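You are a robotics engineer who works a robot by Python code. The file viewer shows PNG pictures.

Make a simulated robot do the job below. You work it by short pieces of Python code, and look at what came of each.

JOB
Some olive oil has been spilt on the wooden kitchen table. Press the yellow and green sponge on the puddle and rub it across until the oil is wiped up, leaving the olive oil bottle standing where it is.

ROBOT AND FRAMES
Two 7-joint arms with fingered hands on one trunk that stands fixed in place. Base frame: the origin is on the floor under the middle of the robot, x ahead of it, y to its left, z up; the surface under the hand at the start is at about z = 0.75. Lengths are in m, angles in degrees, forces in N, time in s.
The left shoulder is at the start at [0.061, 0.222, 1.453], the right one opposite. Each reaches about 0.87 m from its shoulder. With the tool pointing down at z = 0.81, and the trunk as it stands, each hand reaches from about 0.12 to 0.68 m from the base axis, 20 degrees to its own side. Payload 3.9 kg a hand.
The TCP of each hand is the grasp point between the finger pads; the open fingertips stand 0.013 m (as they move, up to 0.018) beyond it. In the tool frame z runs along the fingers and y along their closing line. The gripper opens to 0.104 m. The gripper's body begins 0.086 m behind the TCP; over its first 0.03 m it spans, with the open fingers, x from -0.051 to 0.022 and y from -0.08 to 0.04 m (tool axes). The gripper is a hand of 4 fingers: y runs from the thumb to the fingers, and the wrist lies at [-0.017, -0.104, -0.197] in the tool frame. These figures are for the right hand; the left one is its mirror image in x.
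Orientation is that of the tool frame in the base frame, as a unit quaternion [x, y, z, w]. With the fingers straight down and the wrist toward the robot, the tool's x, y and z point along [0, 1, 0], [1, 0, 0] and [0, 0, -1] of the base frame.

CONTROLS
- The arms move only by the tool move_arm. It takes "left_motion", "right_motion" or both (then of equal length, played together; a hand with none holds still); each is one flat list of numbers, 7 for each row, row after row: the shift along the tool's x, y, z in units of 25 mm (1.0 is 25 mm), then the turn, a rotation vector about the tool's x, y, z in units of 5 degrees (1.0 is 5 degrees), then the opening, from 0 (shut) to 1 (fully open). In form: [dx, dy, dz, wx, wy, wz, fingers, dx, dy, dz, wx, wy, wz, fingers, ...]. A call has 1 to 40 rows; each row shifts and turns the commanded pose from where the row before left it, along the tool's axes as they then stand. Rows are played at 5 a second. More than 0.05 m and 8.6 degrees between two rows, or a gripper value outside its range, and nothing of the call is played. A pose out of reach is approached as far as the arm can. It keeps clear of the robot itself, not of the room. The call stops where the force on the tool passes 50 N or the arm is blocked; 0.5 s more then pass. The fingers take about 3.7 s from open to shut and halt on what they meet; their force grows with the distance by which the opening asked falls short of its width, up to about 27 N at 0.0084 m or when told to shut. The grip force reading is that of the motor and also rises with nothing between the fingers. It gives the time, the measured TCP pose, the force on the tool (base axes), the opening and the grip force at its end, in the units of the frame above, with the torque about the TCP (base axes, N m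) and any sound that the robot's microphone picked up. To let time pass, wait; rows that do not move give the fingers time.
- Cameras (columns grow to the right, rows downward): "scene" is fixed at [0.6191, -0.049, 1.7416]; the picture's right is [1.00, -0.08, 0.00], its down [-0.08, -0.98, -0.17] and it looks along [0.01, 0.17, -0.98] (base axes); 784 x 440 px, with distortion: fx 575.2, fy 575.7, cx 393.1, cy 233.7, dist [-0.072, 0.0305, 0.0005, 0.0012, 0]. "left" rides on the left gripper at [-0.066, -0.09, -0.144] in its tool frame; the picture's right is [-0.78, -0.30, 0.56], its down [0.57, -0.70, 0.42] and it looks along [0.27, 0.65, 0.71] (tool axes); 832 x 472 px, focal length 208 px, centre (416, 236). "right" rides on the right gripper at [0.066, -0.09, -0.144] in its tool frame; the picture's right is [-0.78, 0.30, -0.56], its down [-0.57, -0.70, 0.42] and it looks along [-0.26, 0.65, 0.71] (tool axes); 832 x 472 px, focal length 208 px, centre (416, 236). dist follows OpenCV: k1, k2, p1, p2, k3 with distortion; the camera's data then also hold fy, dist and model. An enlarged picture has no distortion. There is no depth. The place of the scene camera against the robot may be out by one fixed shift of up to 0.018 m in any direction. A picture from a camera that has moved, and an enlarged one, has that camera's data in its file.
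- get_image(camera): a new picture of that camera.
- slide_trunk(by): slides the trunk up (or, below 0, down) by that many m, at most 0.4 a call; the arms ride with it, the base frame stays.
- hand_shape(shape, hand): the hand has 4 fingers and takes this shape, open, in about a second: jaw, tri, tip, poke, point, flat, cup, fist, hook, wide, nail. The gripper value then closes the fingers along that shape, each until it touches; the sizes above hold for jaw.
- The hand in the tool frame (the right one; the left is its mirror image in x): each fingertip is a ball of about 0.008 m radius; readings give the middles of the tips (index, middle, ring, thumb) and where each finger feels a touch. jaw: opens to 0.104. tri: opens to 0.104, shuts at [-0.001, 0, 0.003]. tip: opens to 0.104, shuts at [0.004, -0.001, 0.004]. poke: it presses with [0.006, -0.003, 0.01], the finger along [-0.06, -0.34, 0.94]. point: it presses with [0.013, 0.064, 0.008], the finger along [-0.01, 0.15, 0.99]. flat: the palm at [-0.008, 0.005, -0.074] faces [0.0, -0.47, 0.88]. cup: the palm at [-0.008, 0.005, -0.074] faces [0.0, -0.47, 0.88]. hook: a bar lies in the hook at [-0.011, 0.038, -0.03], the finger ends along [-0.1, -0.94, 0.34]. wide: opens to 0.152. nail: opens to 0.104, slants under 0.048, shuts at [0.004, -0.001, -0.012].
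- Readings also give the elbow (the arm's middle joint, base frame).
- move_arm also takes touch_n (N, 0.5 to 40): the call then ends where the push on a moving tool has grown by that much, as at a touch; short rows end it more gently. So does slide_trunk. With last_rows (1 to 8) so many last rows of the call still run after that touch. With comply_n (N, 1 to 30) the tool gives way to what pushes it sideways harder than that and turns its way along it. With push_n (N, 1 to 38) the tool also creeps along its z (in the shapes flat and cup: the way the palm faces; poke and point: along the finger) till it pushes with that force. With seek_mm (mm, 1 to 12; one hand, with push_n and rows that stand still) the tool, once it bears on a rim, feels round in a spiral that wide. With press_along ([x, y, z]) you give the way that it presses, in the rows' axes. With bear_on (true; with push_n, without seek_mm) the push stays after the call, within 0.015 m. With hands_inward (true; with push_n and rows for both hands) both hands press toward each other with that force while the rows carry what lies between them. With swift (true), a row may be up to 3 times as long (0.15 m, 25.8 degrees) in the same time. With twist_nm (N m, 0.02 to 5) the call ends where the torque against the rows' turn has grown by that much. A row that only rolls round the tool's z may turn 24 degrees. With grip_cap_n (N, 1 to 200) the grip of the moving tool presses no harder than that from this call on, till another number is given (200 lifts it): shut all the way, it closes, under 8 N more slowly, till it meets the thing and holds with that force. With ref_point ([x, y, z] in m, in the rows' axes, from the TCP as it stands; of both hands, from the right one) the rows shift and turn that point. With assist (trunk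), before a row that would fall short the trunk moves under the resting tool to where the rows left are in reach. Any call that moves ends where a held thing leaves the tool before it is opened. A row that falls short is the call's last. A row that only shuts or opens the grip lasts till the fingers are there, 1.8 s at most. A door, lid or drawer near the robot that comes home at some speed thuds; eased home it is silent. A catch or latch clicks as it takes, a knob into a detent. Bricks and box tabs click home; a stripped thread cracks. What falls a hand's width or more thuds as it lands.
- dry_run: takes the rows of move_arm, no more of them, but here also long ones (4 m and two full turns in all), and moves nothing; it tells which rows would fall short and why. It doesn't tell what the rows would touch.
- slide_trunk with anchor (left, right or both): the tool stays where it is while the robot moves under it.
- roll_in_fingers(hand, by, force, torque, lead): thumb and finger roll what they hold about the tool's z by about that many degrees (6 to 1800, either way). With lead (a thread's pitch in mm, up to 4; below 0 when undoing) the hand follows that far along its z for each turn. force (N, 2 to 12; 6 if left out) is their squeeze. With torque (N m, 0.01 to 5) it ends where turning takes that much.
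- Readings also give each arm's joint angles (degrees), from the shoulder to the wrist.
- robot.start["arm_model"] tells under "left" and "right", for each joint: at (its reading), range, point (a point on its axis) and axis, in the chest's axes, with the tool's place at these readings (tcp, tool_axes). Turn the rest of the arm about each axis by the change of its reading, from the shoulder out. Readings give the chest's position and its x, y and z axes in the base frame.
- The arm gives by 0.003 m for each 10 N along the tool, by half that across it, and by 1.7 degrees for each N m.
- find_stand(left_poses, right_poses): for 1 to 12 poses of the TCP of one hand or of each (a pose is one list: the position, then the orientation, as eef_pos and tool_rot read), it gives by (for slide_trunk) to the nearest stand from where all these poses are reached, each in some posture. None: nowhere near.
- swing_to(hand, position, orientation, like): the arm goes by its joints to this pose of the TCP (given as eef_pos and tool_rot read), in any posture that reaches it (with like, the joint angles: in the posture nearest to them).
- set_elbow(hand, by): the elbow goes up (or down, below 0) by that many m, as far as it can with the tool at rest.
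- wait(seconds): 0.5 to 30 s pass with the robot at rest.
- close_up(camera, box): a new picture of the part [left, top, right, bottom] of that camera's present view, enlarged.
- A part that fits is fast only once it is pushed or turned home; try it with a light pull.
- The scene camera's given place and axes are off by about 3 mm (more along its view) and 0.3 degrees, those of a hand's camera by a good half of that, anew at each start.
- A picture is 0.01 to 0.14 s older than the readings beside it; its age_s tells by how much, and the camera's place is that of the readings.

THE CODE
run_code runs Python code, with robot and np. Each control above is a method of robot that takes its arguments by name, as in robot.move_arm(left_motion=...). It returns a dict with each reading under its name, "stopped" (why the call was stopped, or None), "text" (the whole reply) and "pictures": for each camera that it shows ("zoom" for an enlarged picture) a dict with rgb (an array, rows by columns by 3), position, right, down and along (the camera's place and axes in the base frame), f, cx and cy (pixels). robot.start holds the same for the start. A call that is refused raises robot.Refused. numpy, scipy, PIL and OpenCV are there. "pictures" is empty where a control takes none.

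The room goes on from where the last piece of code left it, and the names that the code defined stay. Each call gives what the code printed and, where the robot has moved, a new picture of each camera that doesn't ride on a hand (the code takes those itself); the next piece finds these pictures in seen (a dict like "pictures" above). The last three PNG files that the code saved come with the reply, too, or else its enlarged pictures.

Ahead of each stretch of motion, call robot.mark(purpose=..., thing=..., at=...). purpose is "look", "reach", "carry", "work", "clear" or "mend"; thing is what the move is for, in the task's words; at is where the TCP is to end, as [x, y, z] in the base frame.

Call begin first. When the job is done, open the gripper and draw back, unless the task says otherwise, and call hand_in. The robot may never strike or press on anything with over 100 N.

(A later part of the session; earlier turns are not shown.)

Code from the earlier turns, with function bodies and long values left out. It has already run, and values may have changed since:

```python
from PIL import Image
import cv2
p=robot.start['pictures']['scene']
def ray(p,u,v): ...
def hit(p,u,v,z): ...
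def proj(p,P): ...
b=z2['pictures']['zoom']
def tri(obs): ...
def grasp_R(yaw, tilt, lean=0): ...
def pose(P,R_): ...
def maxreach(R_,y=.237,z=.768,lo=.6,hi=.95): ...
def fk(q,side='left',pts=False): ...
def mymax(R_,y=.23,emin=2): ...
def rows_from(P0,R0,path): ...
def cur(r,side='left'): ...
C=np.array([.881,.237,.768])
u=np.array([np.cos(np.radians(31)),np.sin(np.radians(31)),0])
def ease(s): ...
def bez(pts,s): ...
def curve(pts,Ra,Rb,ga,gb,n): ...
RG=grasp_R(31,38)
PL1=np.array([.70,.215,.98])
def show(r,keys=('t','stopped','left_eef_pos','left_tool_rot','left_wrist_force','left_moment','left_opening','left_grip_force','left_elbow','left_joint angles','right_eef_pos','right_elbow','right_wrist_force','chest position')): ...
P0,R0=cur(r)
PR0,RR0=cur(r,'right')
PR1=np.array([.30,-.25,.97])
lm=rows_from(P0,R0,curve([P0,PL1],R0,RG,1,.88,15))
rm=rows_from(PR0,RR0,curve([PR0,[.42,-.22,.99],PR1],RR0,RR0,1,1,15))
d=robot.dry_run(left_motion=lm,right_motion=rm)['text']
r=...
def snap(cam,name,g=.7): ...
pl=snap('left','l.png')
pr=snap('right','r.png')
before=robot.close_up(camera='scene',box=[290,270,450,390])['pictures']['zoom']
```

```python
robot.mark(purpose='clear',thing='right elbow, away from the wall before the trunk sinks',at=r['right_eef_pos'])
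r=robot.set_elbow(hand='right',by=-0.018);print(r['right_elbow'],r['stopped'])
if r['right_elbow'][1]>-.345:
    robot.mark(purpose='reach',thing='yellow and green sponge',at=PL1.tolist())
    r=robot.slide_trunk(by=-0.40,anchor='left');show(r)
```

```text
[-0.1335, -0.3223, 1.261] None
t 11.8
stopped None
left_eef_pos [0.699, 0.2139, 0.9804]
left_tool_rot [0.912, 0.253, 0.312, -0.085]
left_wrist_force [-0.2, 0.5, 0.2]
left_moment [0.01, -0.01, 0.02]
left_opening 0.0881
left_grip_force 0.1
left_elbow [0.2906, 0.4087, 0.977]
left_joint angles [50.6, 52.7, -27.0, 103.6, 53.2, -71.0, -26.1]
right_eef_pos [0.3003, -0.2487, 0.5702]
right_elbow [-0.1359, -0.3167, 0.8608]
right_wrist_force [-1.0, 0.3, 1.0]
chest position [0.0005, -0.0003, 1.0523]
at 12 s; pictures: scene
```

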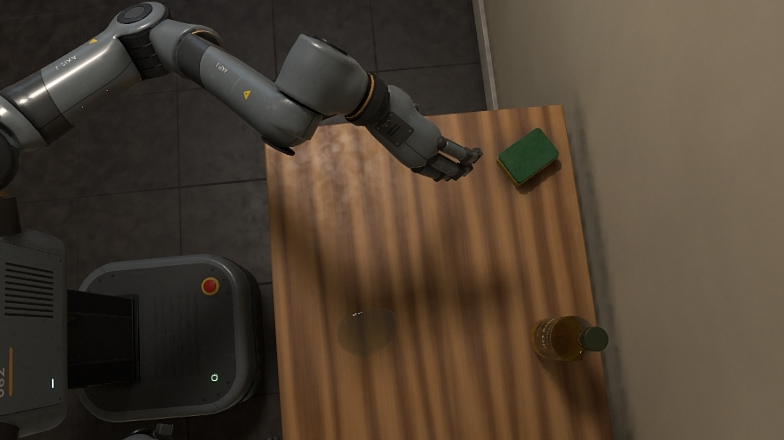

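```python
print('base top',tri([(pr,(105,337)),(p,(210,286))]))
G=np.array([.881,.237,.774])-u*.006
PRE=G-u*.022+[0,0,.045]
Pc,Rc_=cur(r)
dz=np.array([0,0,.09])
d=robot.dry_run(left_motion=rows_from(Pc,Rc_,[(PRE+dz,RG,.88),(G+dz,RG,.88),(G+dz+[0,0,.02],RG,.88)]))['text'];print(d)
if d.startswith('every') and tri([(pr,(105,337)),(p,(210,286))])[0][2]<.4:
    robot.mark(purpose='reach',thing='yellow and green sponge',at=PRE.tolist())
    r=robot.slide_trunk(by=-0.09)
    if not r['stopped']:
        Pc,Rc_=cur(r)
        r=robot.move_arm(left_motion=rows_from(Pc,Rc_,curve([Pc,[.81,.205,.87],PRE],Rc_,RG,.88,.88,10)))
    show(r);print(r['left_fingertips'])
    pl=snap('left','l.png')
    zz=robot.close_up(camera='scene',box=[450,90,600,220])['pictures']['zoom'];Image.fromarray(zz['rgb']).save('z.png')
```

```text
base top (array([0.1464, 0.1211, 0.2401]), array([0.0042, 0.0042]))
every row is in reach
left fingertips at the last pose, as now bent (base frame): [[0.897, 0.186, 0.873], [0.913, 0.194, 0.887], [0.927, 0.202, 0.905], [0.849, 0.281, 0.883]]
t 15.8
stopped None
left_eef_pos [0.8578, 0.2247, 0.8187]
left_tool_rot [0.911, 0.251, 0.314, -0.089]
left_wrist_force [0.0, 0.8, -1.8]
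left_moment [-0.01, 0.0, 0.0]
left_opening 0.0881
left_grip_force 0.2
left_elbow [0.3668, 0.2946, 0.923]
left_joint angles [70.9, 32.0, -37.2, 48.0, 58.2, -51.6, -51.6]
right_eef_pos [0.3011, -0.2492, 0.48]
right_elbow [-0.1352, -0.3157, 0.769]
right_wrist_force [-0.3, 0.1, 0.2]
chest position [-0.0002, 0.001, 0.9606]
[[-0.0128, 0.0534, 0.0035], [0.0107, 0.0534, 0.0029], [0.0338, 0.0537, 0.0003], [-0.0001, -0.0538, 0.002]]
at 16 s; pictures: scene, l.png, z.png
```

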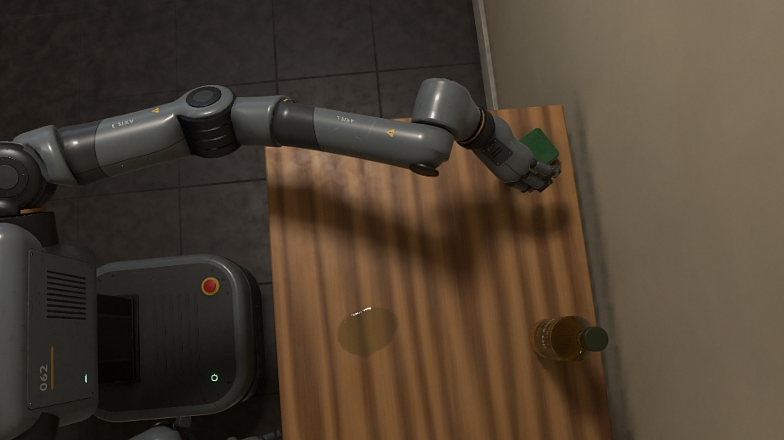

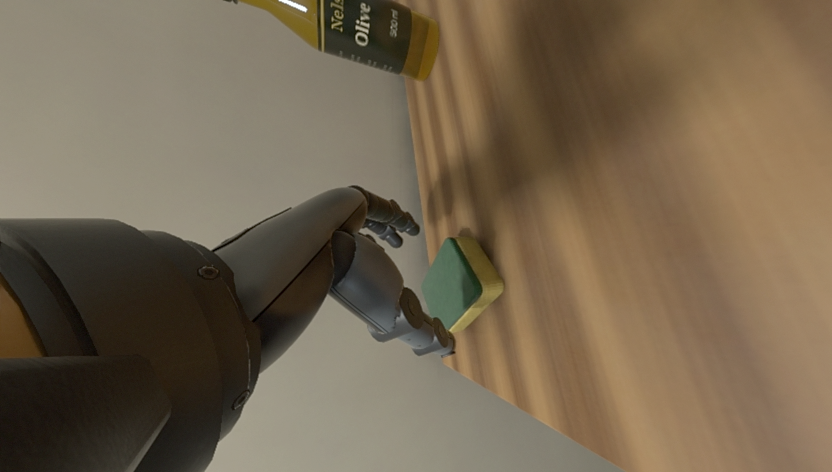

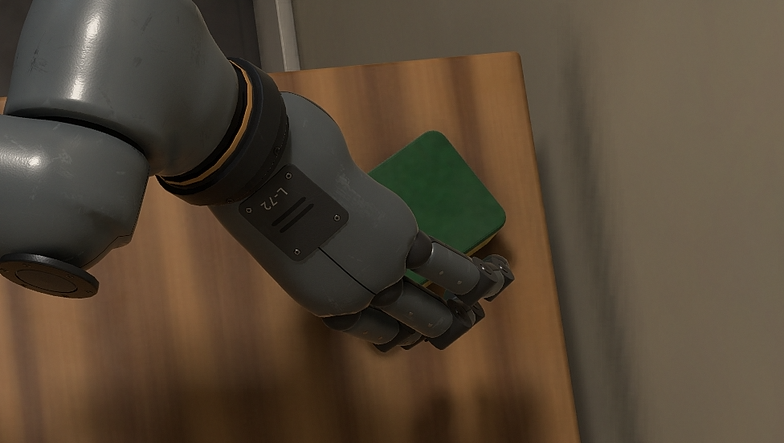

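```python
zq=robot.close_up(camera='left',box=[370,200,560,370])['pictures']['zoom']
im=(255*(zq['rgb']/255.)**.7).astype(np.uint8).copy()
v=np.array([u[1],-u[0],0])
def box(im,q,Cc,u,v,z0=.75,z1=.7825):
    for z,col in ((z0,(255,0,0)),(z1,(0,255,255))):
        pts=[proj(q,np.r_[Cc[:2],z]+u*s*.047+v*t*.0315) for s,t in ((-1,-1),(1,-1),(1,1),(-1,1))]
        cv2.polylines(im,[np.int32(np.round(pts))],True,col,1)
box(im,zq,C,u,v)
Pc,Rc_=cur(r)
for t in r['left_fingertips']:
    cv2.circle(im,tuple(np.int32(proj(zq,Pc+Rc_@t)).tolist()),3,(255,255,0),-1)
Image.fromarray(im).save('z.png')
```

```text
at 16 s; pictures: z.png
```

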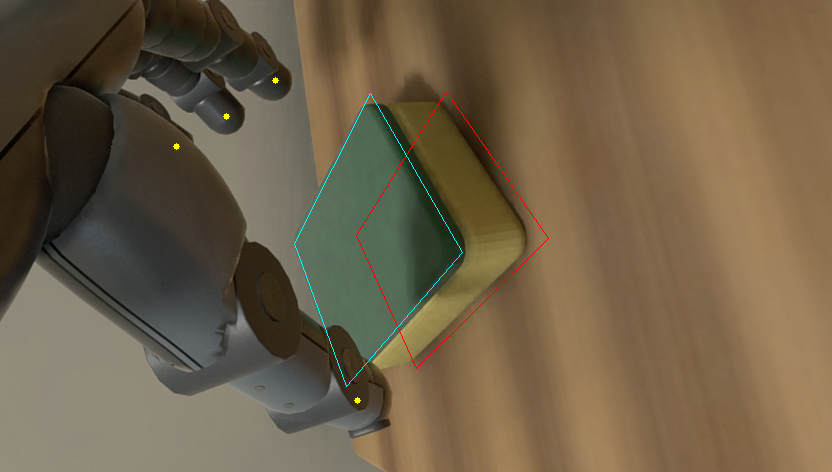

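```python
G=np.array([.881,.237,.775])-u*.006
robot.mark(purpose='reach',thing='yellow and green sponge',at=G.tolist())
Pc,Rc_=cur(r)
path=curve([Pc,G+[0,0,.02],G],Rc_,RG,.88,.78,6)+[(G,RG,.5),(G,RG,.5),(G,RG,.5)]
r=robot.move_arm(left_motion=rows_from(Pc,Rc_,path),grip_cap_n=18)
print(r['text'])
def tips(r):
    Pc,Rc_=cur(r);return np.array([Pc+Rc_@t for t in r['left_fingertips']])
print(tips(r))
zq=robot.close_up(camera='left',box=[330,190,520,360])['pictures']['zoom']
Image.fromarray((255*(zq['rgb']/255.)**.7).astype(np.uint8)).save('l.png')
zz=robot.close_up(camera='scene',box=[450,90,600,220])['pictures']['zoom'];Image.fromarray(zz['rgb']).save('z.png')
```

```text
t: 19.2
left_eef_pos: [0.8751, 0.232, 0.7769]
left_tool_rot: [0.911, 0.253, 0.314, -0.085]
left_wrist_force: [0.4, -0.3, 2.3]
left_mean force: [0.27, -0.17, 0.72]
left_moment: [0.02, -0.01, 0.02]
left_opening: 0.0407
left_grip_force: 2.0
left_shape: jaw
left_fingertips: [[-0.0093, 0.0281, 0.0044], [0.0108, 0.0287, 0.0036], [0.0314, 0.023, 0.0001], [-0.0003, -0.0293, 0.0026]]
left_joint angles: [76.2, 24.9, -37.4, 27.8, 65.0, -44.5, -64.4]
left_elbow: [0.3776, 0.2519, 0.9364]
right_eef_pos: [0.3009, -0.2493, 0.48]
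right_tool_rot: [0.707, 0.707, 0.001, 0.0]
right_wrist_force: [-0.7, -0.1, 0.1]
right_mean force: [-0.04, 0.07, -0.13]
right_moment: [0.0, -0.01, 0.01]
right_opening: 0.1037
right_grip_force: 0.1
right_shape: jaw
right_fingertips: [[0.012, 0.058, 0.0026], [-0.011, 0.0604, 0.0036], [-0.0355, 0.0595, 0.0008], [-0.0002, -0.0602, 0.0008]]
right_joint angles: [-46.6, 25.9, -21.7, 128.5, -11.0, -42.0, 28.9]
right_elbow: [-0.1352, -0.3157, 0.769]
left joints allow a turn about the tool's z of: [0.0, -100.0]
trunk travel left (down, up): [-0.414, 0.526]
chest position: [-0.0004, 0.0009, 0.9606]
chest axes: [[1.0, -0.0002, 0.0], [0.0002, 1.0, 0.0001], [0.0, -0.0001, 1.0]]
[[0.8856 0.2055 0.7678]
 [0.8991 0.2129 0.7808]
 [0.9082 0.2251 0.7962]
 [0.8612 0.2578 0.7745]]
at 19 s; pictures: scene, l.png, z.png
```

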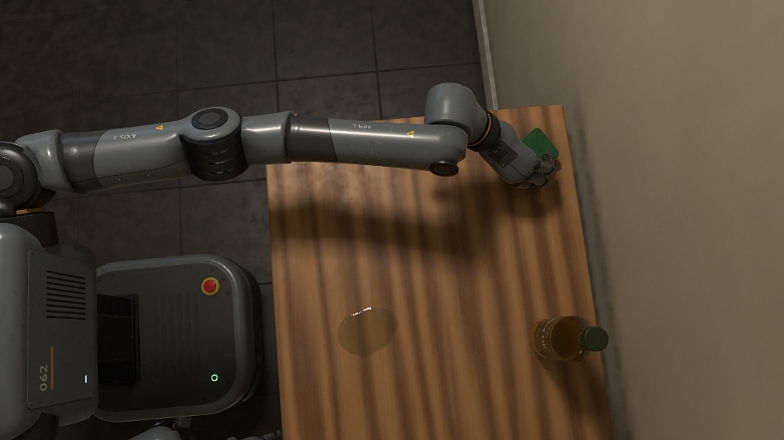

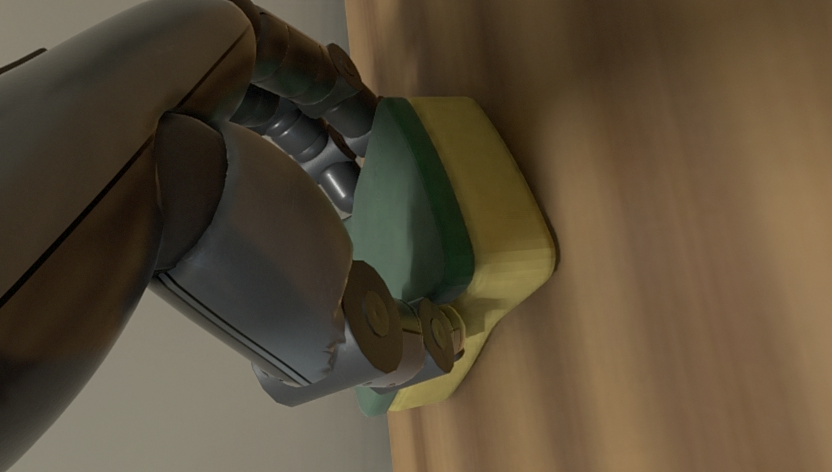

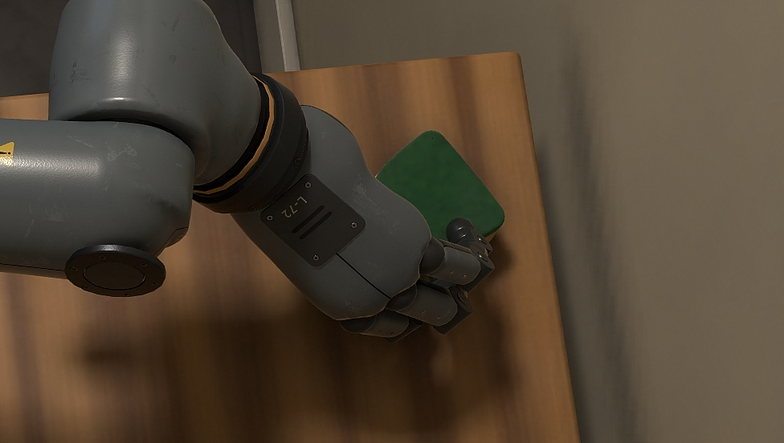

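```python
g=robot.get_image(camera='left');print(g['text'])
zr2=robot.close_up(camera='left',box=[390,220,500,340])['pictures']['zoom']
Image.fromarray((255*(zr2['rgb']/255.)**.6).astype(np.uint8)).save('l.png')
```

```text
taken
at 19 s; pictures: l.png
```

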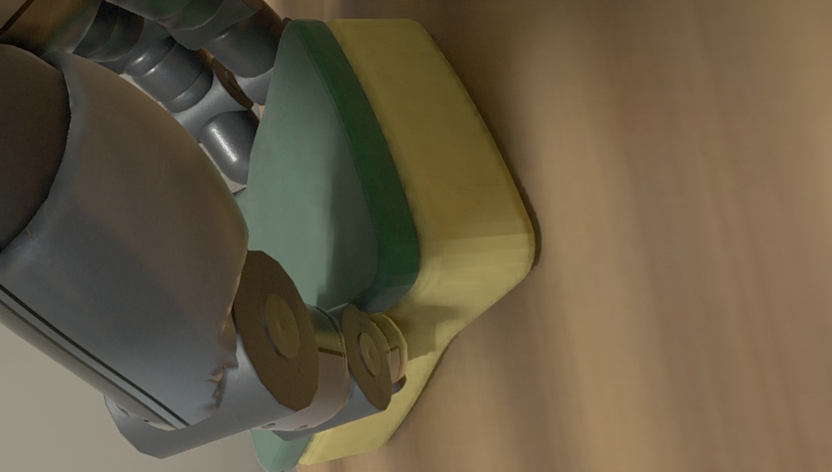

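```python
Pc,Rc_=cur(r)
M1=np.array([.83,.20,.812])
robot.mark(purpose='carry',thing='yellow and green sponge',at=M1.tolist())
GR=.42
path=[(Pc,Rc_,GR)]+curve([Pc,Pc+[-.008,-.004,.028],M1],Rc_,RG,GR,GR,6)
r=robot.move_arm(left_motion=rows_from(Pc,Rc_,path))
print(r['text']);print(tips(r))
def handzoom(name='l.png',bx=[330,170,560,370]):
    zq=robot.close_up(camera='left',box=bx)['pictures']['zoom']
    Image.fromarray((255*(zq['rgb']/255.)**.7).astype(np.uint8)).save(name);return zq
zq=handzoom()
```

```text
t: 21.1
left_eef_pos: [0.8319, 0.2011, 0.8082]
left_tool_rot: [0.911, 0.253, 0.314, -0.085]
left_wrist_force: [0.2, -0.4, -0.2]
left_moment: [0.0, 0.01, 0.03]
left_opening: 0.0394
left_grip_force: 1.6
left_shape: jaw
left_fingertips: [[-0.0092, 0.0298, 0.0053], [0.0102, 0.0282, 0.0034], [0.0311, 0.0224, 0.0003], [-0.0001, -0.0298, 0.0029]]
left_joint angles: [63.5, 34.5, -36.2, 62.5, 51.6, -54.0, -42.3]
left_elbow: [0.3494, 0.3162, 0.896]
right_eef_pos: [0.301, -0.2493, 0.48]
right_tool_rot: [0.707, 0.707, 0.001, 0.0]
right_wrist_force: [0.0, -0.3, -0.4]
right_moment: [-0.01, 0.01, 0.02]
right_opening: 0.1037
right_grip_force: 0.1
right_shape: jaw
right_fingertips: [[0.012, 0.058, 0.0026], [-0.011, 0.0604, 0.0036], [-0.0355, 0.0595, 0.0008], [-0.0002, -0.0602, 0.0008]]
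right_joint angles: [-46.6, 25.9, -21.7, 128.5, -11.0, -42.0, 28.9]
right_elbow: [-0.1352, -0.3157, 0.769]
left joints allow a turn about the tool's z of: [30.0, -130.0]
trunk travel left (down, up): [-0.414, 0.526]
chest position: [-0.0003, 0.001, 0.9606]
chest axes: [[1.0, 0.0, -0.0001], [0.0, 1.0, 0.0], [0.0001, 0.0, 1.0]]
[[0.8438 0.1735 0.7985]
 [0.8551 0.1821 0.8119]
 [0.8646 0.1947 0.8272]
 [0.818  0.2275 0.8057]]
at 21 s; pictures: scene, l.png
```

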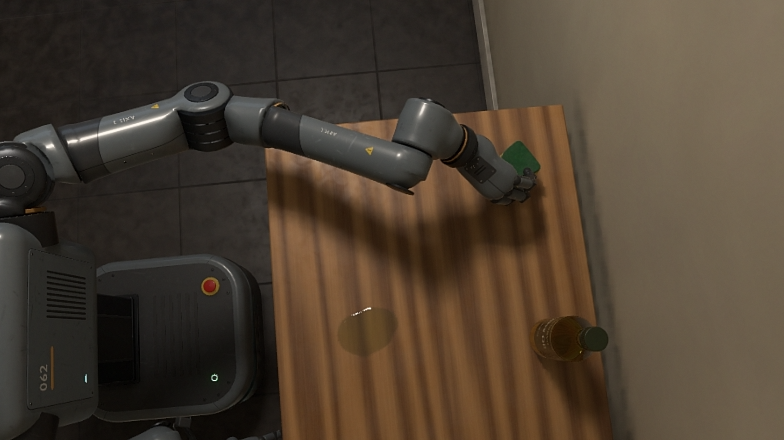

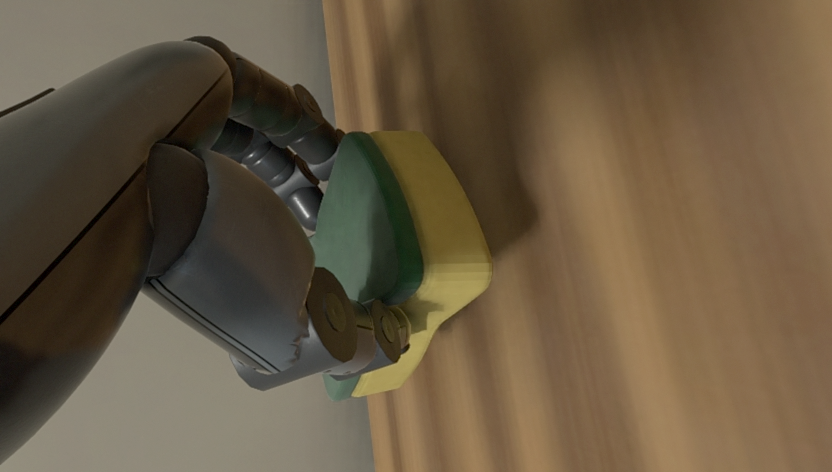

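```python
Q=np.array([.575,-.040,0.])
edge=np.array([hit(b,*uv,.751)+[-.0005,-.003,0] for uv in [(233,240),(260,170),(400,108),(480,118),(528,180),(490,280),(360,352),(270,320)]])
print((edge-Q)@u,(edge-Q)@v)
def W(a_,b_,z): return Q+u*(a_-.006)+v*b_+[0,0,z]
S0=W(.022,-.035,.7765)
Pc,Rc_=cur(r)
path=curve([Pc,[.70,.10,.825],S0+[0,0,.05],S0],Rc_,RG,GR,GR,14)+[(S0,RG,.25),(S0,RG,.25),(S0,RG,.25)]
lm=rows_from(Pc,Rc_,path);d=robot.dry_run(left_motion=lm)['text'];print(d)
if d.startswith('every'):
    robot.mark(purpose='carry',thing='yellow and green sponge onto the puddle',at=S0.tolist())
    r=robot.move_arm(left_motion=lm,grip_cap_n=12)
    print(r['text']);print(tips(r));zq=handzoom()
```

```text
[-0.044  -0.0226  0.0294  0.05    0.0511  0.0203 -0.0303 -0.0492] [-0.0249 -0.0391 -0.028  -0.0088  0.0184  0.0384  0.0319  0.0049]
every row is in reach
left fingertips at the last pose, as now bent (base frame): [[0.581, -0.03, 0.768], [0.593, -0.02, 0.781], [0.601, -0.009, 0.797], [0.555, 0.024, 0.776]]
t: 25.6
left_eef_pos: [0.5695, -0.0029, 0.7789]
left_tool_rot: [0.912, 0.251, 0.312, -0.09]
left_wrist_force: [0.7, -0.2, 0.8]
left_mean force: [0.21, 0.27, 0.71]
left_moment: [-0.05, -0.01, 0.03]
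left_opening: 0.0319
left_grip_force: 12.0
left_shape: jaw
left_fingertips: [[-0.009, 0.0224, 0.0041], [0.0116, 0.0233, 0.0031], [0.0309, 0.0194, -0.0003], [0.0017, -0.0209, 0.0017]]
left_joint angles: [45.3, 31.4, -51.3, 119.5, 17.4, -82.1, 2.7]
left_elbow: [0.2995, 0.3224, 0.8007]
right_eef_pos: [0.301, -0.2493, 0.48]
right_tool_rot: [0.707, 0.707, 0.001, 0.0]
right_wrist_force: [0.2, -0.3, -0.1]
right_mean force: [-0.16, -0.16, -0.25]
right_moment: [0.01, -0.01, -0.01]
right_opening: 0.1037
right_grip_force: 0.0
right_shape: jaw
right_fingertips: [[0.012, 0.058, 0.0026], [-0.011, 0.0604, 0.0036], [-0.0355, 0.0595, 0.0008], [-0.0002, -0.0602, 0.0008]]
right_joint angles: [-46.6, 26.0, -21.6, 128.8, -11.0, -42.2, 28.9]
right_elbow: [-0.136, -0.3168, 0.7671]
left joints allow a turn about the tool's z of: [210.0, -120.0]
trunk travel left (down, up): [-0.414, 0.526]
chest position: [0.0002, -0.0001, 0.9604]
chest axes: [[1.0, 0.0, 0.0], [0.0, 1.0, 0.0], [0.0, 0.0, 1.0]]
[[ 0.577  -0.0244  0.77  ]
 [ 0.591  -0.0172  0.7834]
 [ 0.6003 -0.0072  0.798 ]
 [ 0.5608  0.0163  0.7788]]
at 26 s; pictures: scene, l.png
```

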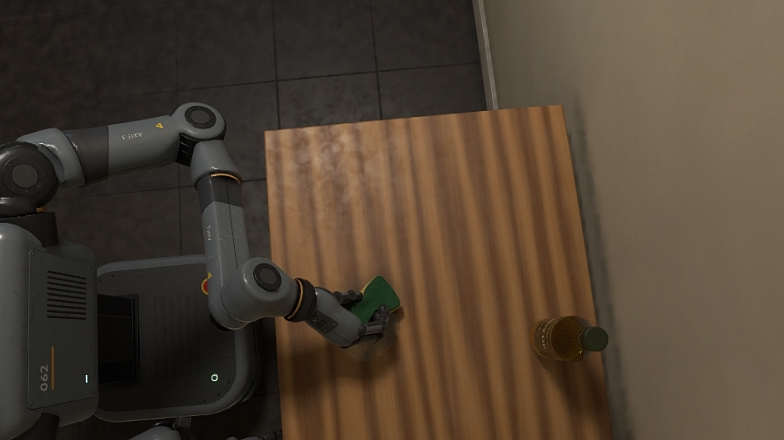

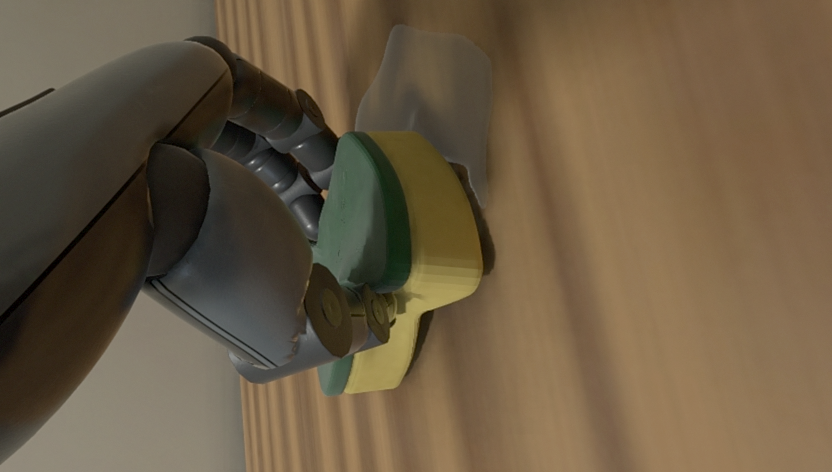

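```python
Pc,Rc_=cur(r)
DOWN=(Rc_.T@np.array([0,0,-1.])).tolist();GR=.25
robot.mark(purpose='work',thing='press the sponge on the puddle',at=(Pc-[0,0,.005]).tolist())
r=robot.move_arm(left_motion=[0,0,0,0,0,0,GR]*5,push_n=5,press_along=DOWN)
print(r['text']);print(tips(r));zq=handzoom()
```

```text
t: 27.1
left_eef_pos: [0.5697, -0.0019, 0.7739]
left_tool_rot: [0.912, 0.251, 0.313, -0.089]
left_wrist_force: [-0.2, -0.3, 3.9]
left_mean force: [0.5, -0.06, 2.56]
left_moment: [-0.03, 0.0, 0.01]
left_opening: 0.0292
left_grip_force: 10.6
left_shape: jaw
left_fingertips: [[-0.0092, 0.0227, 0.0045], [0.0111, 0.0222, 0.0034], [0.031, 0.017, -0.0001], [0.0012, -0.0199, 0.0014]]
left_joint angles: [44.9, 31.5, -51.5, 119.6, 16.9, -81.7, 2.8]
left_elbow: [0.297, 0.3254, 0.7965]
right_eef_pos: [0.3009, -0.2493, 0.48]
right_tool_rot: [0.707, 0.707, 0.001, 0.0]
right_wrist_force: [0.5, 0.5, 1.0]
right_mean force: [0.17, 0.14, -0.03]
right_moment: [-0.03, -0.01, 0.03]
right_opening: 0.1037
right_grip_force: 0.1
right_shape: jaw
right_fingertips: [[0.012, 0.058, 0.0026], [-0.011, 0.0604, 0.0036], [-0.0355, 0.0595, 0.0008], [-0.0002, -0.0602, 0.0008]]
right_joint angles: [-46.6, 26.0, -21.6, 128.8, -11.0, -42.2, 28.9]
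right_elbow: [-0.136, -0.3168, 0.7671]
left joints allow a turn about the tool's z of: [210.0, -120.0]
trunk travel left (down, up): [-0.414, 0.526]
chest position: [-0.0, -0.0002, 0.9604]
chest axes: [[1.0, -0.0001, 0.0002], [0.0001, 1.0, 0.0001], [-0.0002, -0.0001, 1.0]]
[[ 0.5775 -0.0236  0.7646]
 [ 0.5904 -0.0154  0.7779]
 [ 0.5994 -0.0041  0.793 ]
 [ 0.561   0.0161  0.7736]]
at 27 s; pictures: scene, l.png
```

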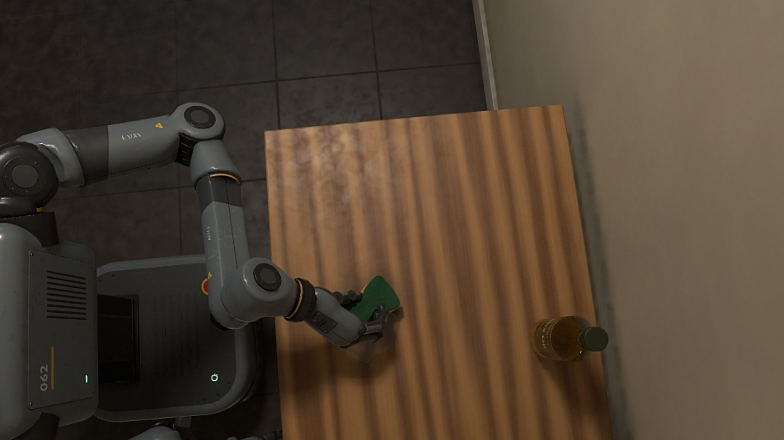

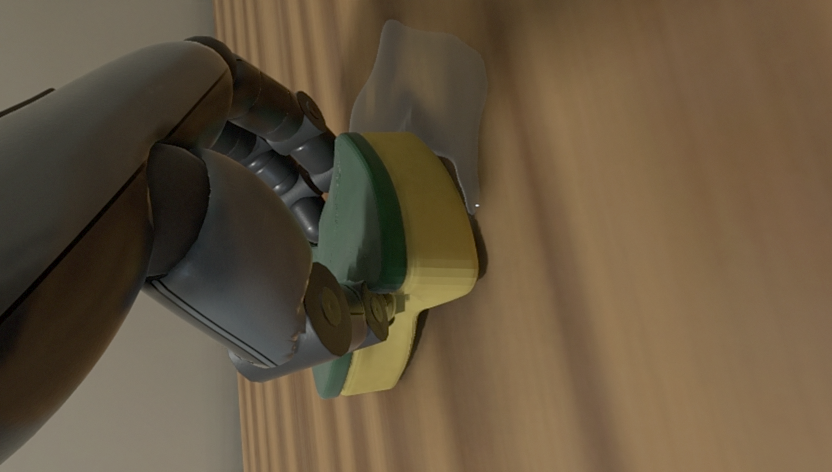

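```python
from scipy.interpolate import splprep,splev
def rub(r,ab,step=.010,push=5):
    Pc,Rc_=cur(r)
    pts=np.array([Pc]+[W(a_,b_,Pc[2]) for a_,b_ in ab])
    for _ in range(3):   # round the corners
        q=[pts[0]]
        for i in range(len(pts)-1):
            Ls=np.linalg.norm(pts[i+1]-pts[i]);f=min(.25,.012/Ls)
            q+= [pts[i]*(1-f)+pts[i+1]*f,pts[i]*f+pts[i+1]*(1-f)]
        pts=np.array(q+[pts[-1]])
    s=np.r_[0,np.cumsum(np.linalg.norm(np.diff(pts,axis=0),axis=1))]
    n=min(40,int(np.ceil(s[-1]/step)))
    path=[(np.array([np.interp(si,s,pts[:,k]) for k in range(3)]),Rc_,GR) for si in np.linspace(0,s[-1],n+1)[1:]]
    robot.mark(purpose='work',thing='rub the sponge across the olive oil puddle',at=path[-1][0].tolist())
    return robot.move_arm(left_motion=rows_from(Pc,Rc_,path),push_n=push,press_along=(Rc_.T@np.array([0,0,-1.])).tolist())
r=rub(r,[(.024,.05),(-.024,.05),(-.024,-.075)])
show(r);print(tips(r));zq=handzoom(bx=[330,110,600,370])
zz=robot.close_up(camera='scene',box=[290,270,450,390])['pictures']['zoom'];Image.fromarray((255*(zz['rgb']/255.)**.7).astype(np.uint8)).save('z.png')
```

```text
t 32.4
stopped None
left_eef_pos [0.5092, 0.007, 0.7734]
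left_tool_rot [0.912, 0.25, 0.314, -0.087]
left_wrist_force [1.5, -3.4, 4.8]
left_moment [-0.07, -0.02, -0.02]
left_opening 0.0273
left_grip_force 4.5
left_elbow [0.2756, 0.3395, 0.783]
left_joint angles [39.0, 33.6, -53.3, 131.0, 12.0, -87.3, 5.2]
right_eef_pos [0.3007, -0.2494, 0.4801]
right_elbow [-0.1344, -0.3163, 0.7707]
right_wrist_force [1.4, -0.3, 0.3]
chest position [-0.0, -0.0005, 0.9604]
[[ 0.5192 -0.0171  0.7635]
 [ 0.5311 -0.0077  0.777 ]
 [ 0.5385  0.0052  0.7921]
 [ 0.4987  0.0288  0.7715]]
at 32 s; pictures: scene, l.png, z.png
```

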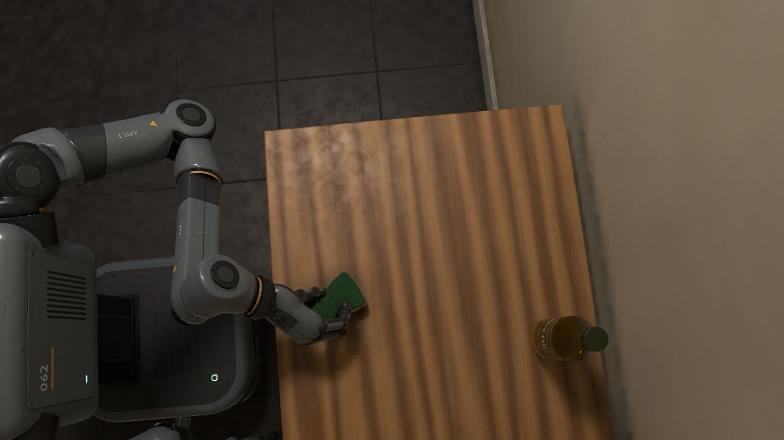

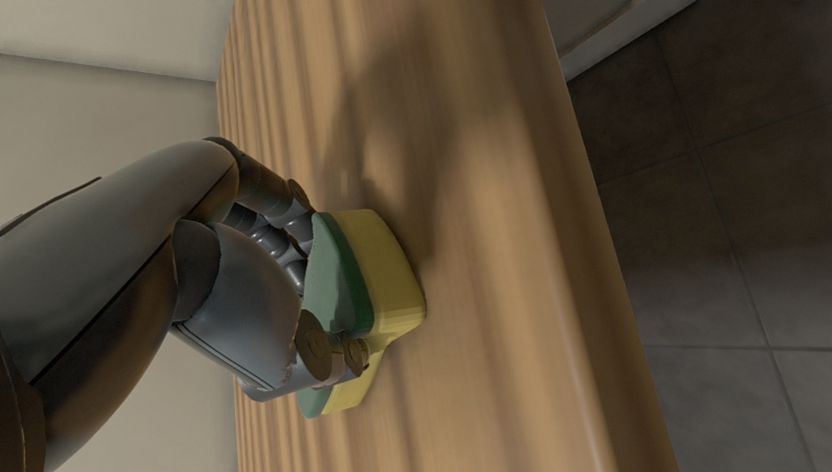

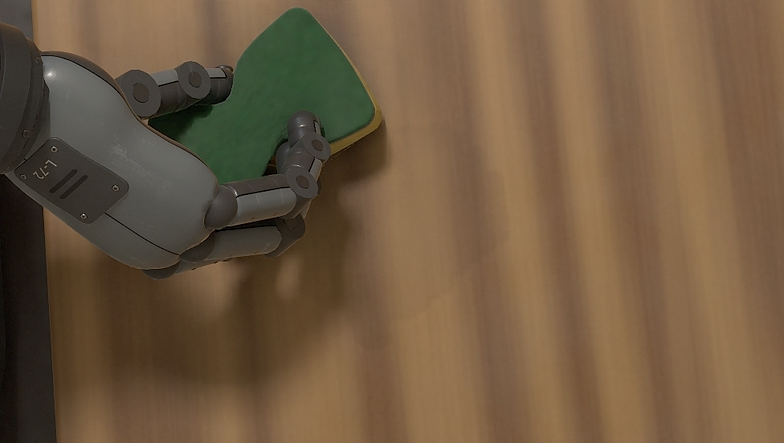

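```python
def avg(cam,bx,n=6):
    qs=[robot.close_up(camera=cam,box=bx)['pictures']['zoom'] for _ in range(n)]
    q=dict(qs[0]);q['rgb']=np.mean([x['rgb'].astype(float) for x in qs],axis=0);return q
def enh(q,name):
    im=q['rgb'];g=np.log(im.mean(2)+5)
    gy=cv2.GaussianBlur(g,(0,0),1.5);d=np.gradient(gy,axis=0)+.07*np.gradient(gy,axis=1)
    e=np.clip(128+d*9000,0,255)
    out=np.vstack([255*(im/255)**.7,np.dstack([e]*3)]).astype(np.uint8)
    Image.fromarray(out).save(name)
q1=avg('scene',[305,280,435,380]);enh(q1,'z.png')
```

```text
at 32 s; pictures: z.png
```

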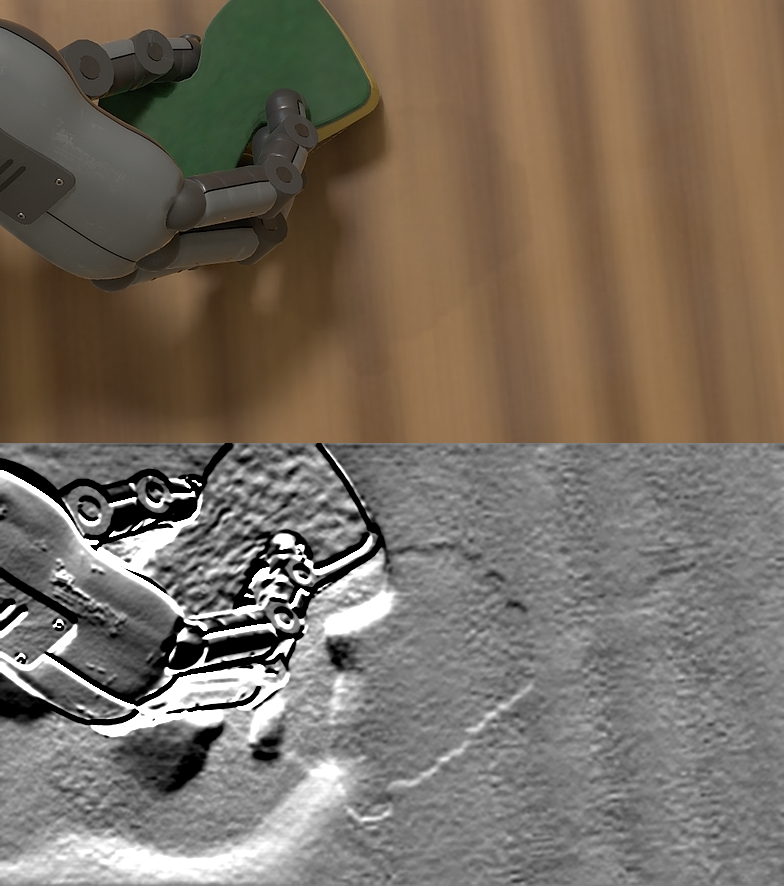

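```python
e2=np.array([hit(q1,*uv,.751)+[-.0005,-.003,0] for uv in [(530,245),(370,378),(520,165),(440,103),(450,312)]])
print((e2-Q)@u,(e2-Q)@v)
r=rub(r,[(-.026,.065),(.028,.065),(.028,-.06),(-.005,-.06)],step=.011)
print(r['left_eef_pos'],r['left_wrist_force'],r['left_grip_force'],r['stopped'])
if not r['stopped']:
    r=rub(r,[(-.026,-.06),(-.026,.065),(.028,.065),(.028,-.08)],step=.011)
show(r);print(tips(r));zq=handzoom(bx=[330,110,600,370])
q2=avg('scene',[305,280,435,380]);enh(q2,'z.png')
```

```text
[ 0.0423 -0.0366  0.0571  0.0459  0.0025] [ 0.0407  0.0454  0.0137 -0.0238  0.0432]
[0.5371, 0.0077, 0.7732] [2.5, 1.4, 4.7] 0.8 None
t 45.4
stopped None
left_eef_pos [0.5518, 0.0383, 0.7717]
left_tool_rot [0.912, 0.25, 0.314, -0.087]
left_wrist_force [1.9, -2.5, 5.2]
left_moment [-0.05, -0.04, -0.01]
left_opening 0.0279
left_grip_force 6.2
left_elbow [0.266, 0.3539, 0.7826]
left_joint angles [37.2, 36.2, -46.9, 127.0, 16.4, -81.6, -0.7]
right_eef_pos [0.3007, -0.2494, 0.4801]
right_elbow [-0.1344, -0.3163, 0.7707]
right_wrist_force [-0.3, -0.3, -0.3]
chest position [-0.0, -0.0006, 0.9604]
[[0.5599 0.0146 0.7632]
 [0.5734 0.0245 0.7754]
 [0.58   0.0381 0.7919]
 [0.5416 0.0608 0.7707]]
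at 45 s; pictures: scene, l.png, z.png
```

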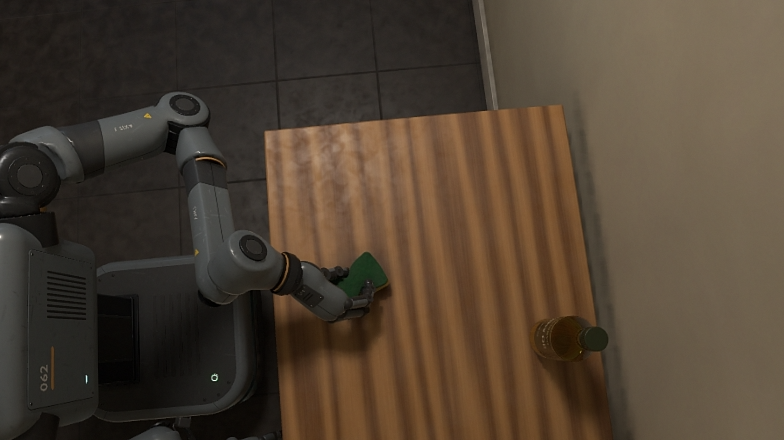

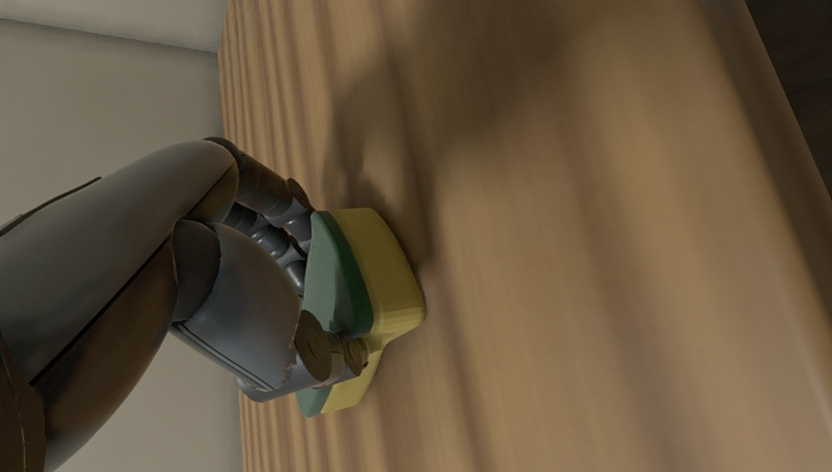

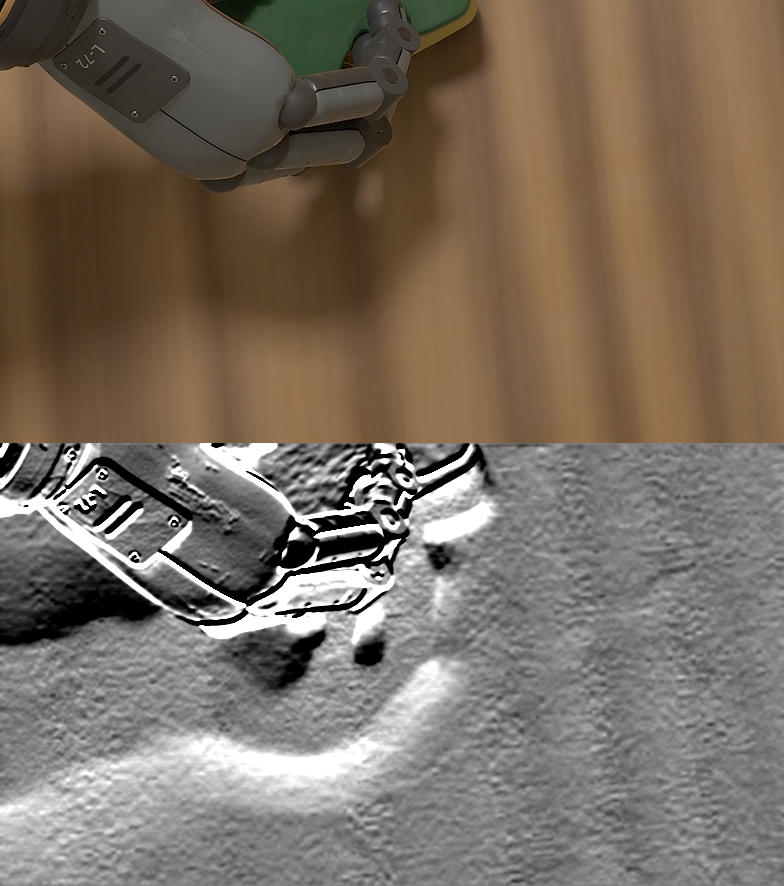

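```python
Pc,Rc_=cur(r)
E=np.array([.868,.230,.7755])
path=curve([Pc,Pc+[0,0,.06],[.72,.13,.83],E+[-.015,-.008,.055],E],Rc_,RG,GR,GR,18)
lm=rows_from(Pc,Rc_,path);d=robot.dry_run(left_motion=lm)['text'];print(d)
if d.startswith('every'):
    robot.mark(purpose='carry',thing='yellow and green sponge back to its place',at=E.tolist())
    r=robot.move_arm(left_motion=lm)
    show(r);print(tips(r));zq=handzoom()
    q3=avg('scene',[280,250,460,400]);enh(q3,'z.png')
    q4=avg('scene',[310,285,430,375]);enh(q4,'z2.png')
```

```text
every row is in reach
left fingertips at the last pose, as now bent (base frame): [[0.875, 0.21, 0.765], [0.888, 0.219, 0.777], [0.895, 0.233, 0.793], [0.856, 0.255, 0.772]]
t 49.5
stopped None
left_eef_pos [0.8662, 0.2332, 0.7762]
left_tool_rot [0.91, 0.255, 0.315, -0.089]
left_wrist_force [-1.6, -1.7, 2.4]
left_moment [-0.02, 0.0, -0.01]
left_opening 0.0269
left_grip_force 4.4
left_elbow [0.3714, 0.2722, 0.9183]
left_joint angles [71.2, 27.6, -35.7, 38.0, 58.9, -46.7, -58.1]
right_eef_pos [0.2985, -0.2499, 0.4799]
right_elbow [-0.1372, -0.318, 0.7675]
right_wrist_force [-0.3, -0.2, 0.0]
chest position [-0.0001, -0.0003, 0.9598]
[[0.8749 0.2102 0.7676]
 [0.8882 0.2211 0.7792]
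 [0.8943 0.2333 0.7965]
 [0.8553 0.2571 0.7732]]
at 49 s; pictures: scene, l.png, z.png, z2.png
```

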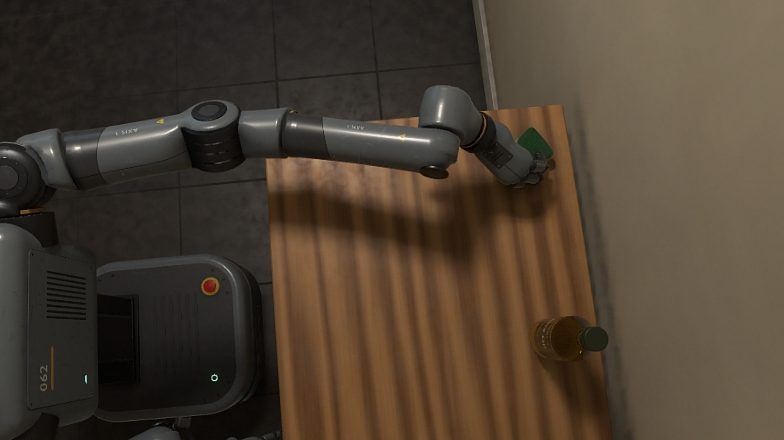

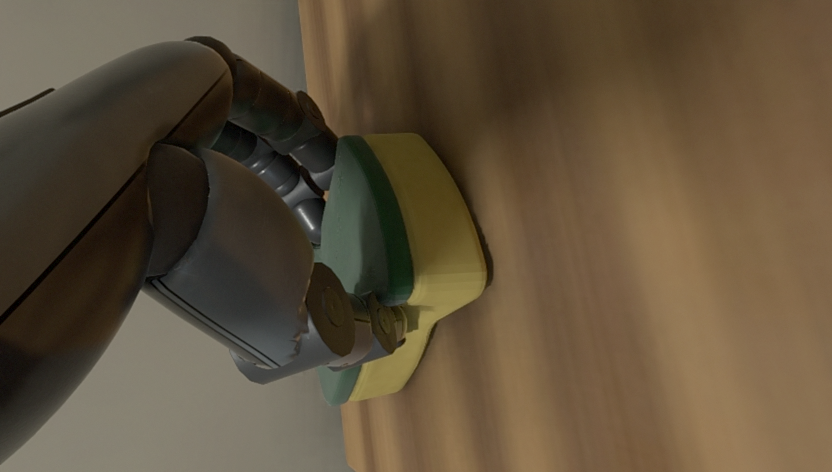

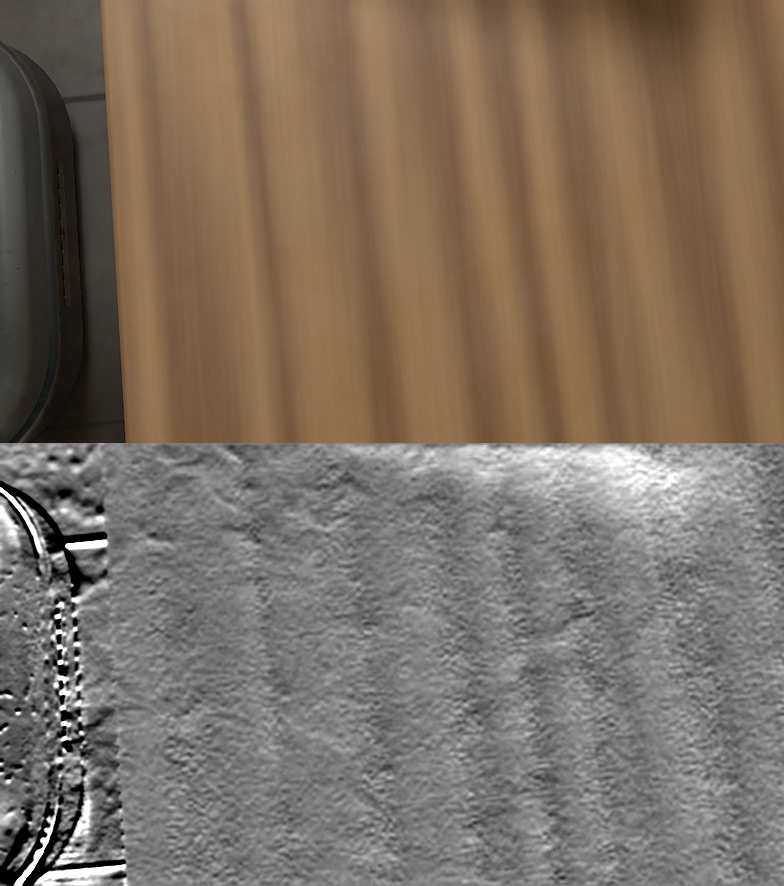

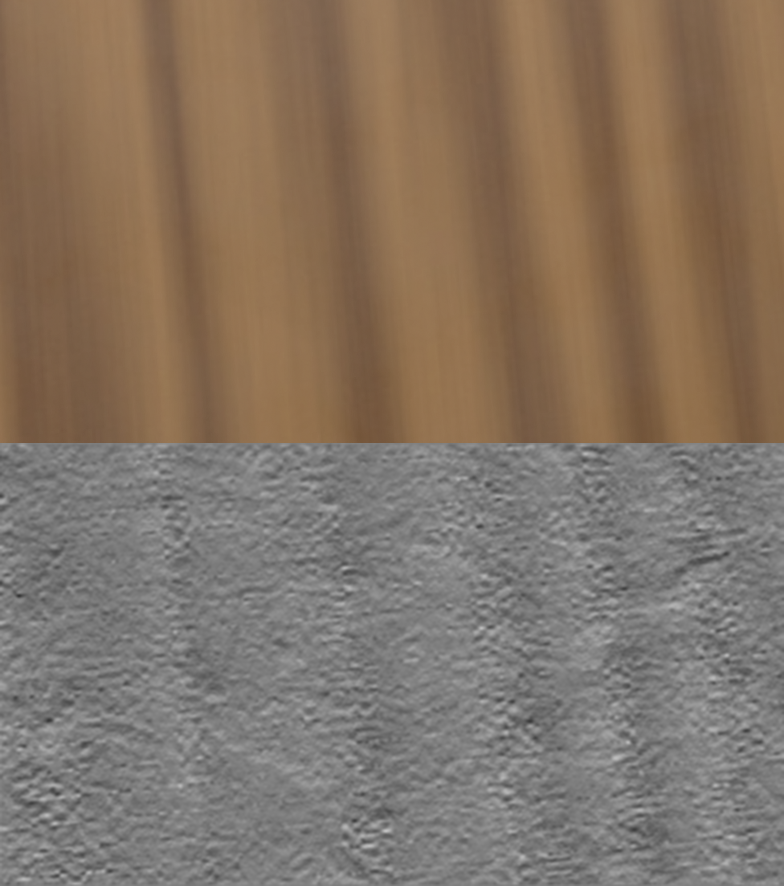

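```python
Pc,Rc_=cur(r)
F=np.array([.76,.205,.90])
path=[(Pc,Rc_,.9)]+curve([Pc,Pc+[-.015,-.009,.065],F],Rc_,Rc_,.9,.9,10)
robot.mark(purpose='clear',thing='yellow and green sponge',at=F.tolist())
r=robot.move_arm(left_motion=rows_from(Pc,Rc_,path));show(r);print([k for k in r if 'sound' in k])
za=robot.close_up(camera='scene',box=[478,110,578,200])['pictures']['zoom'];Image.fromarray(za['rgb']).save('z.png')
pl=snap('left','l.png')
```

```text
t 53.2
stopped None
left_eef_pos [0.761, 0.206, 0.8982]
left_tool_rot [0.91, 0.256, 0.314, -0.089]
left_wrist_force [0.2, 1.7, -0.1]
left_moment [0.03, -0.02, -0.01]
left_opening 0.0902
left_grip_force 0.1
left_elbow [0.3292, 0.3634, 0.8951]
left_joint angles [59.6, 43.2, -28.6, 86.2, 50.5, -70.0, -33.2]
right_eef_pos [0.2988, -0.2498, 0.4799]
right_elbow [-0.1365, -0.3147, 0.7689]
right_wrist_force [-0.6, 0.0, 0.3]
chest position [0.0008, -0.0, 0.9595]
[]
at 53 s; pictures: scene, z.png, l.png
```

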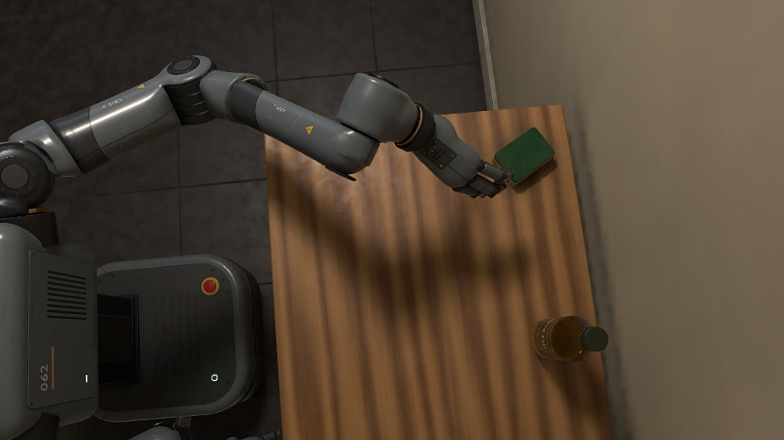

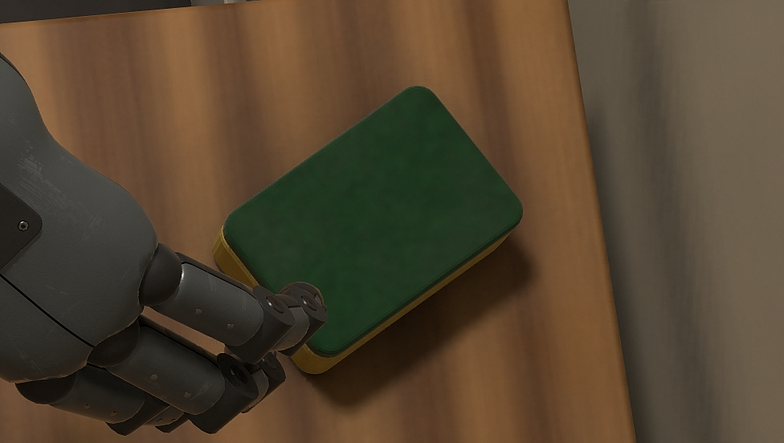

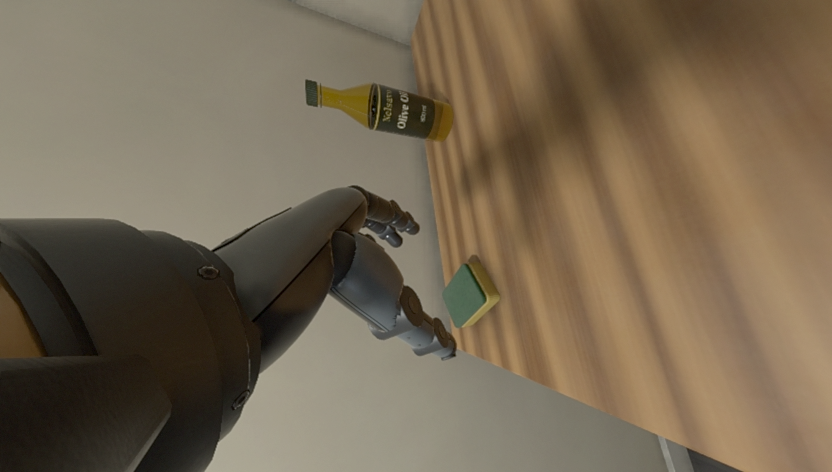

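Request:
hand_in()

```text
Handed in.
```

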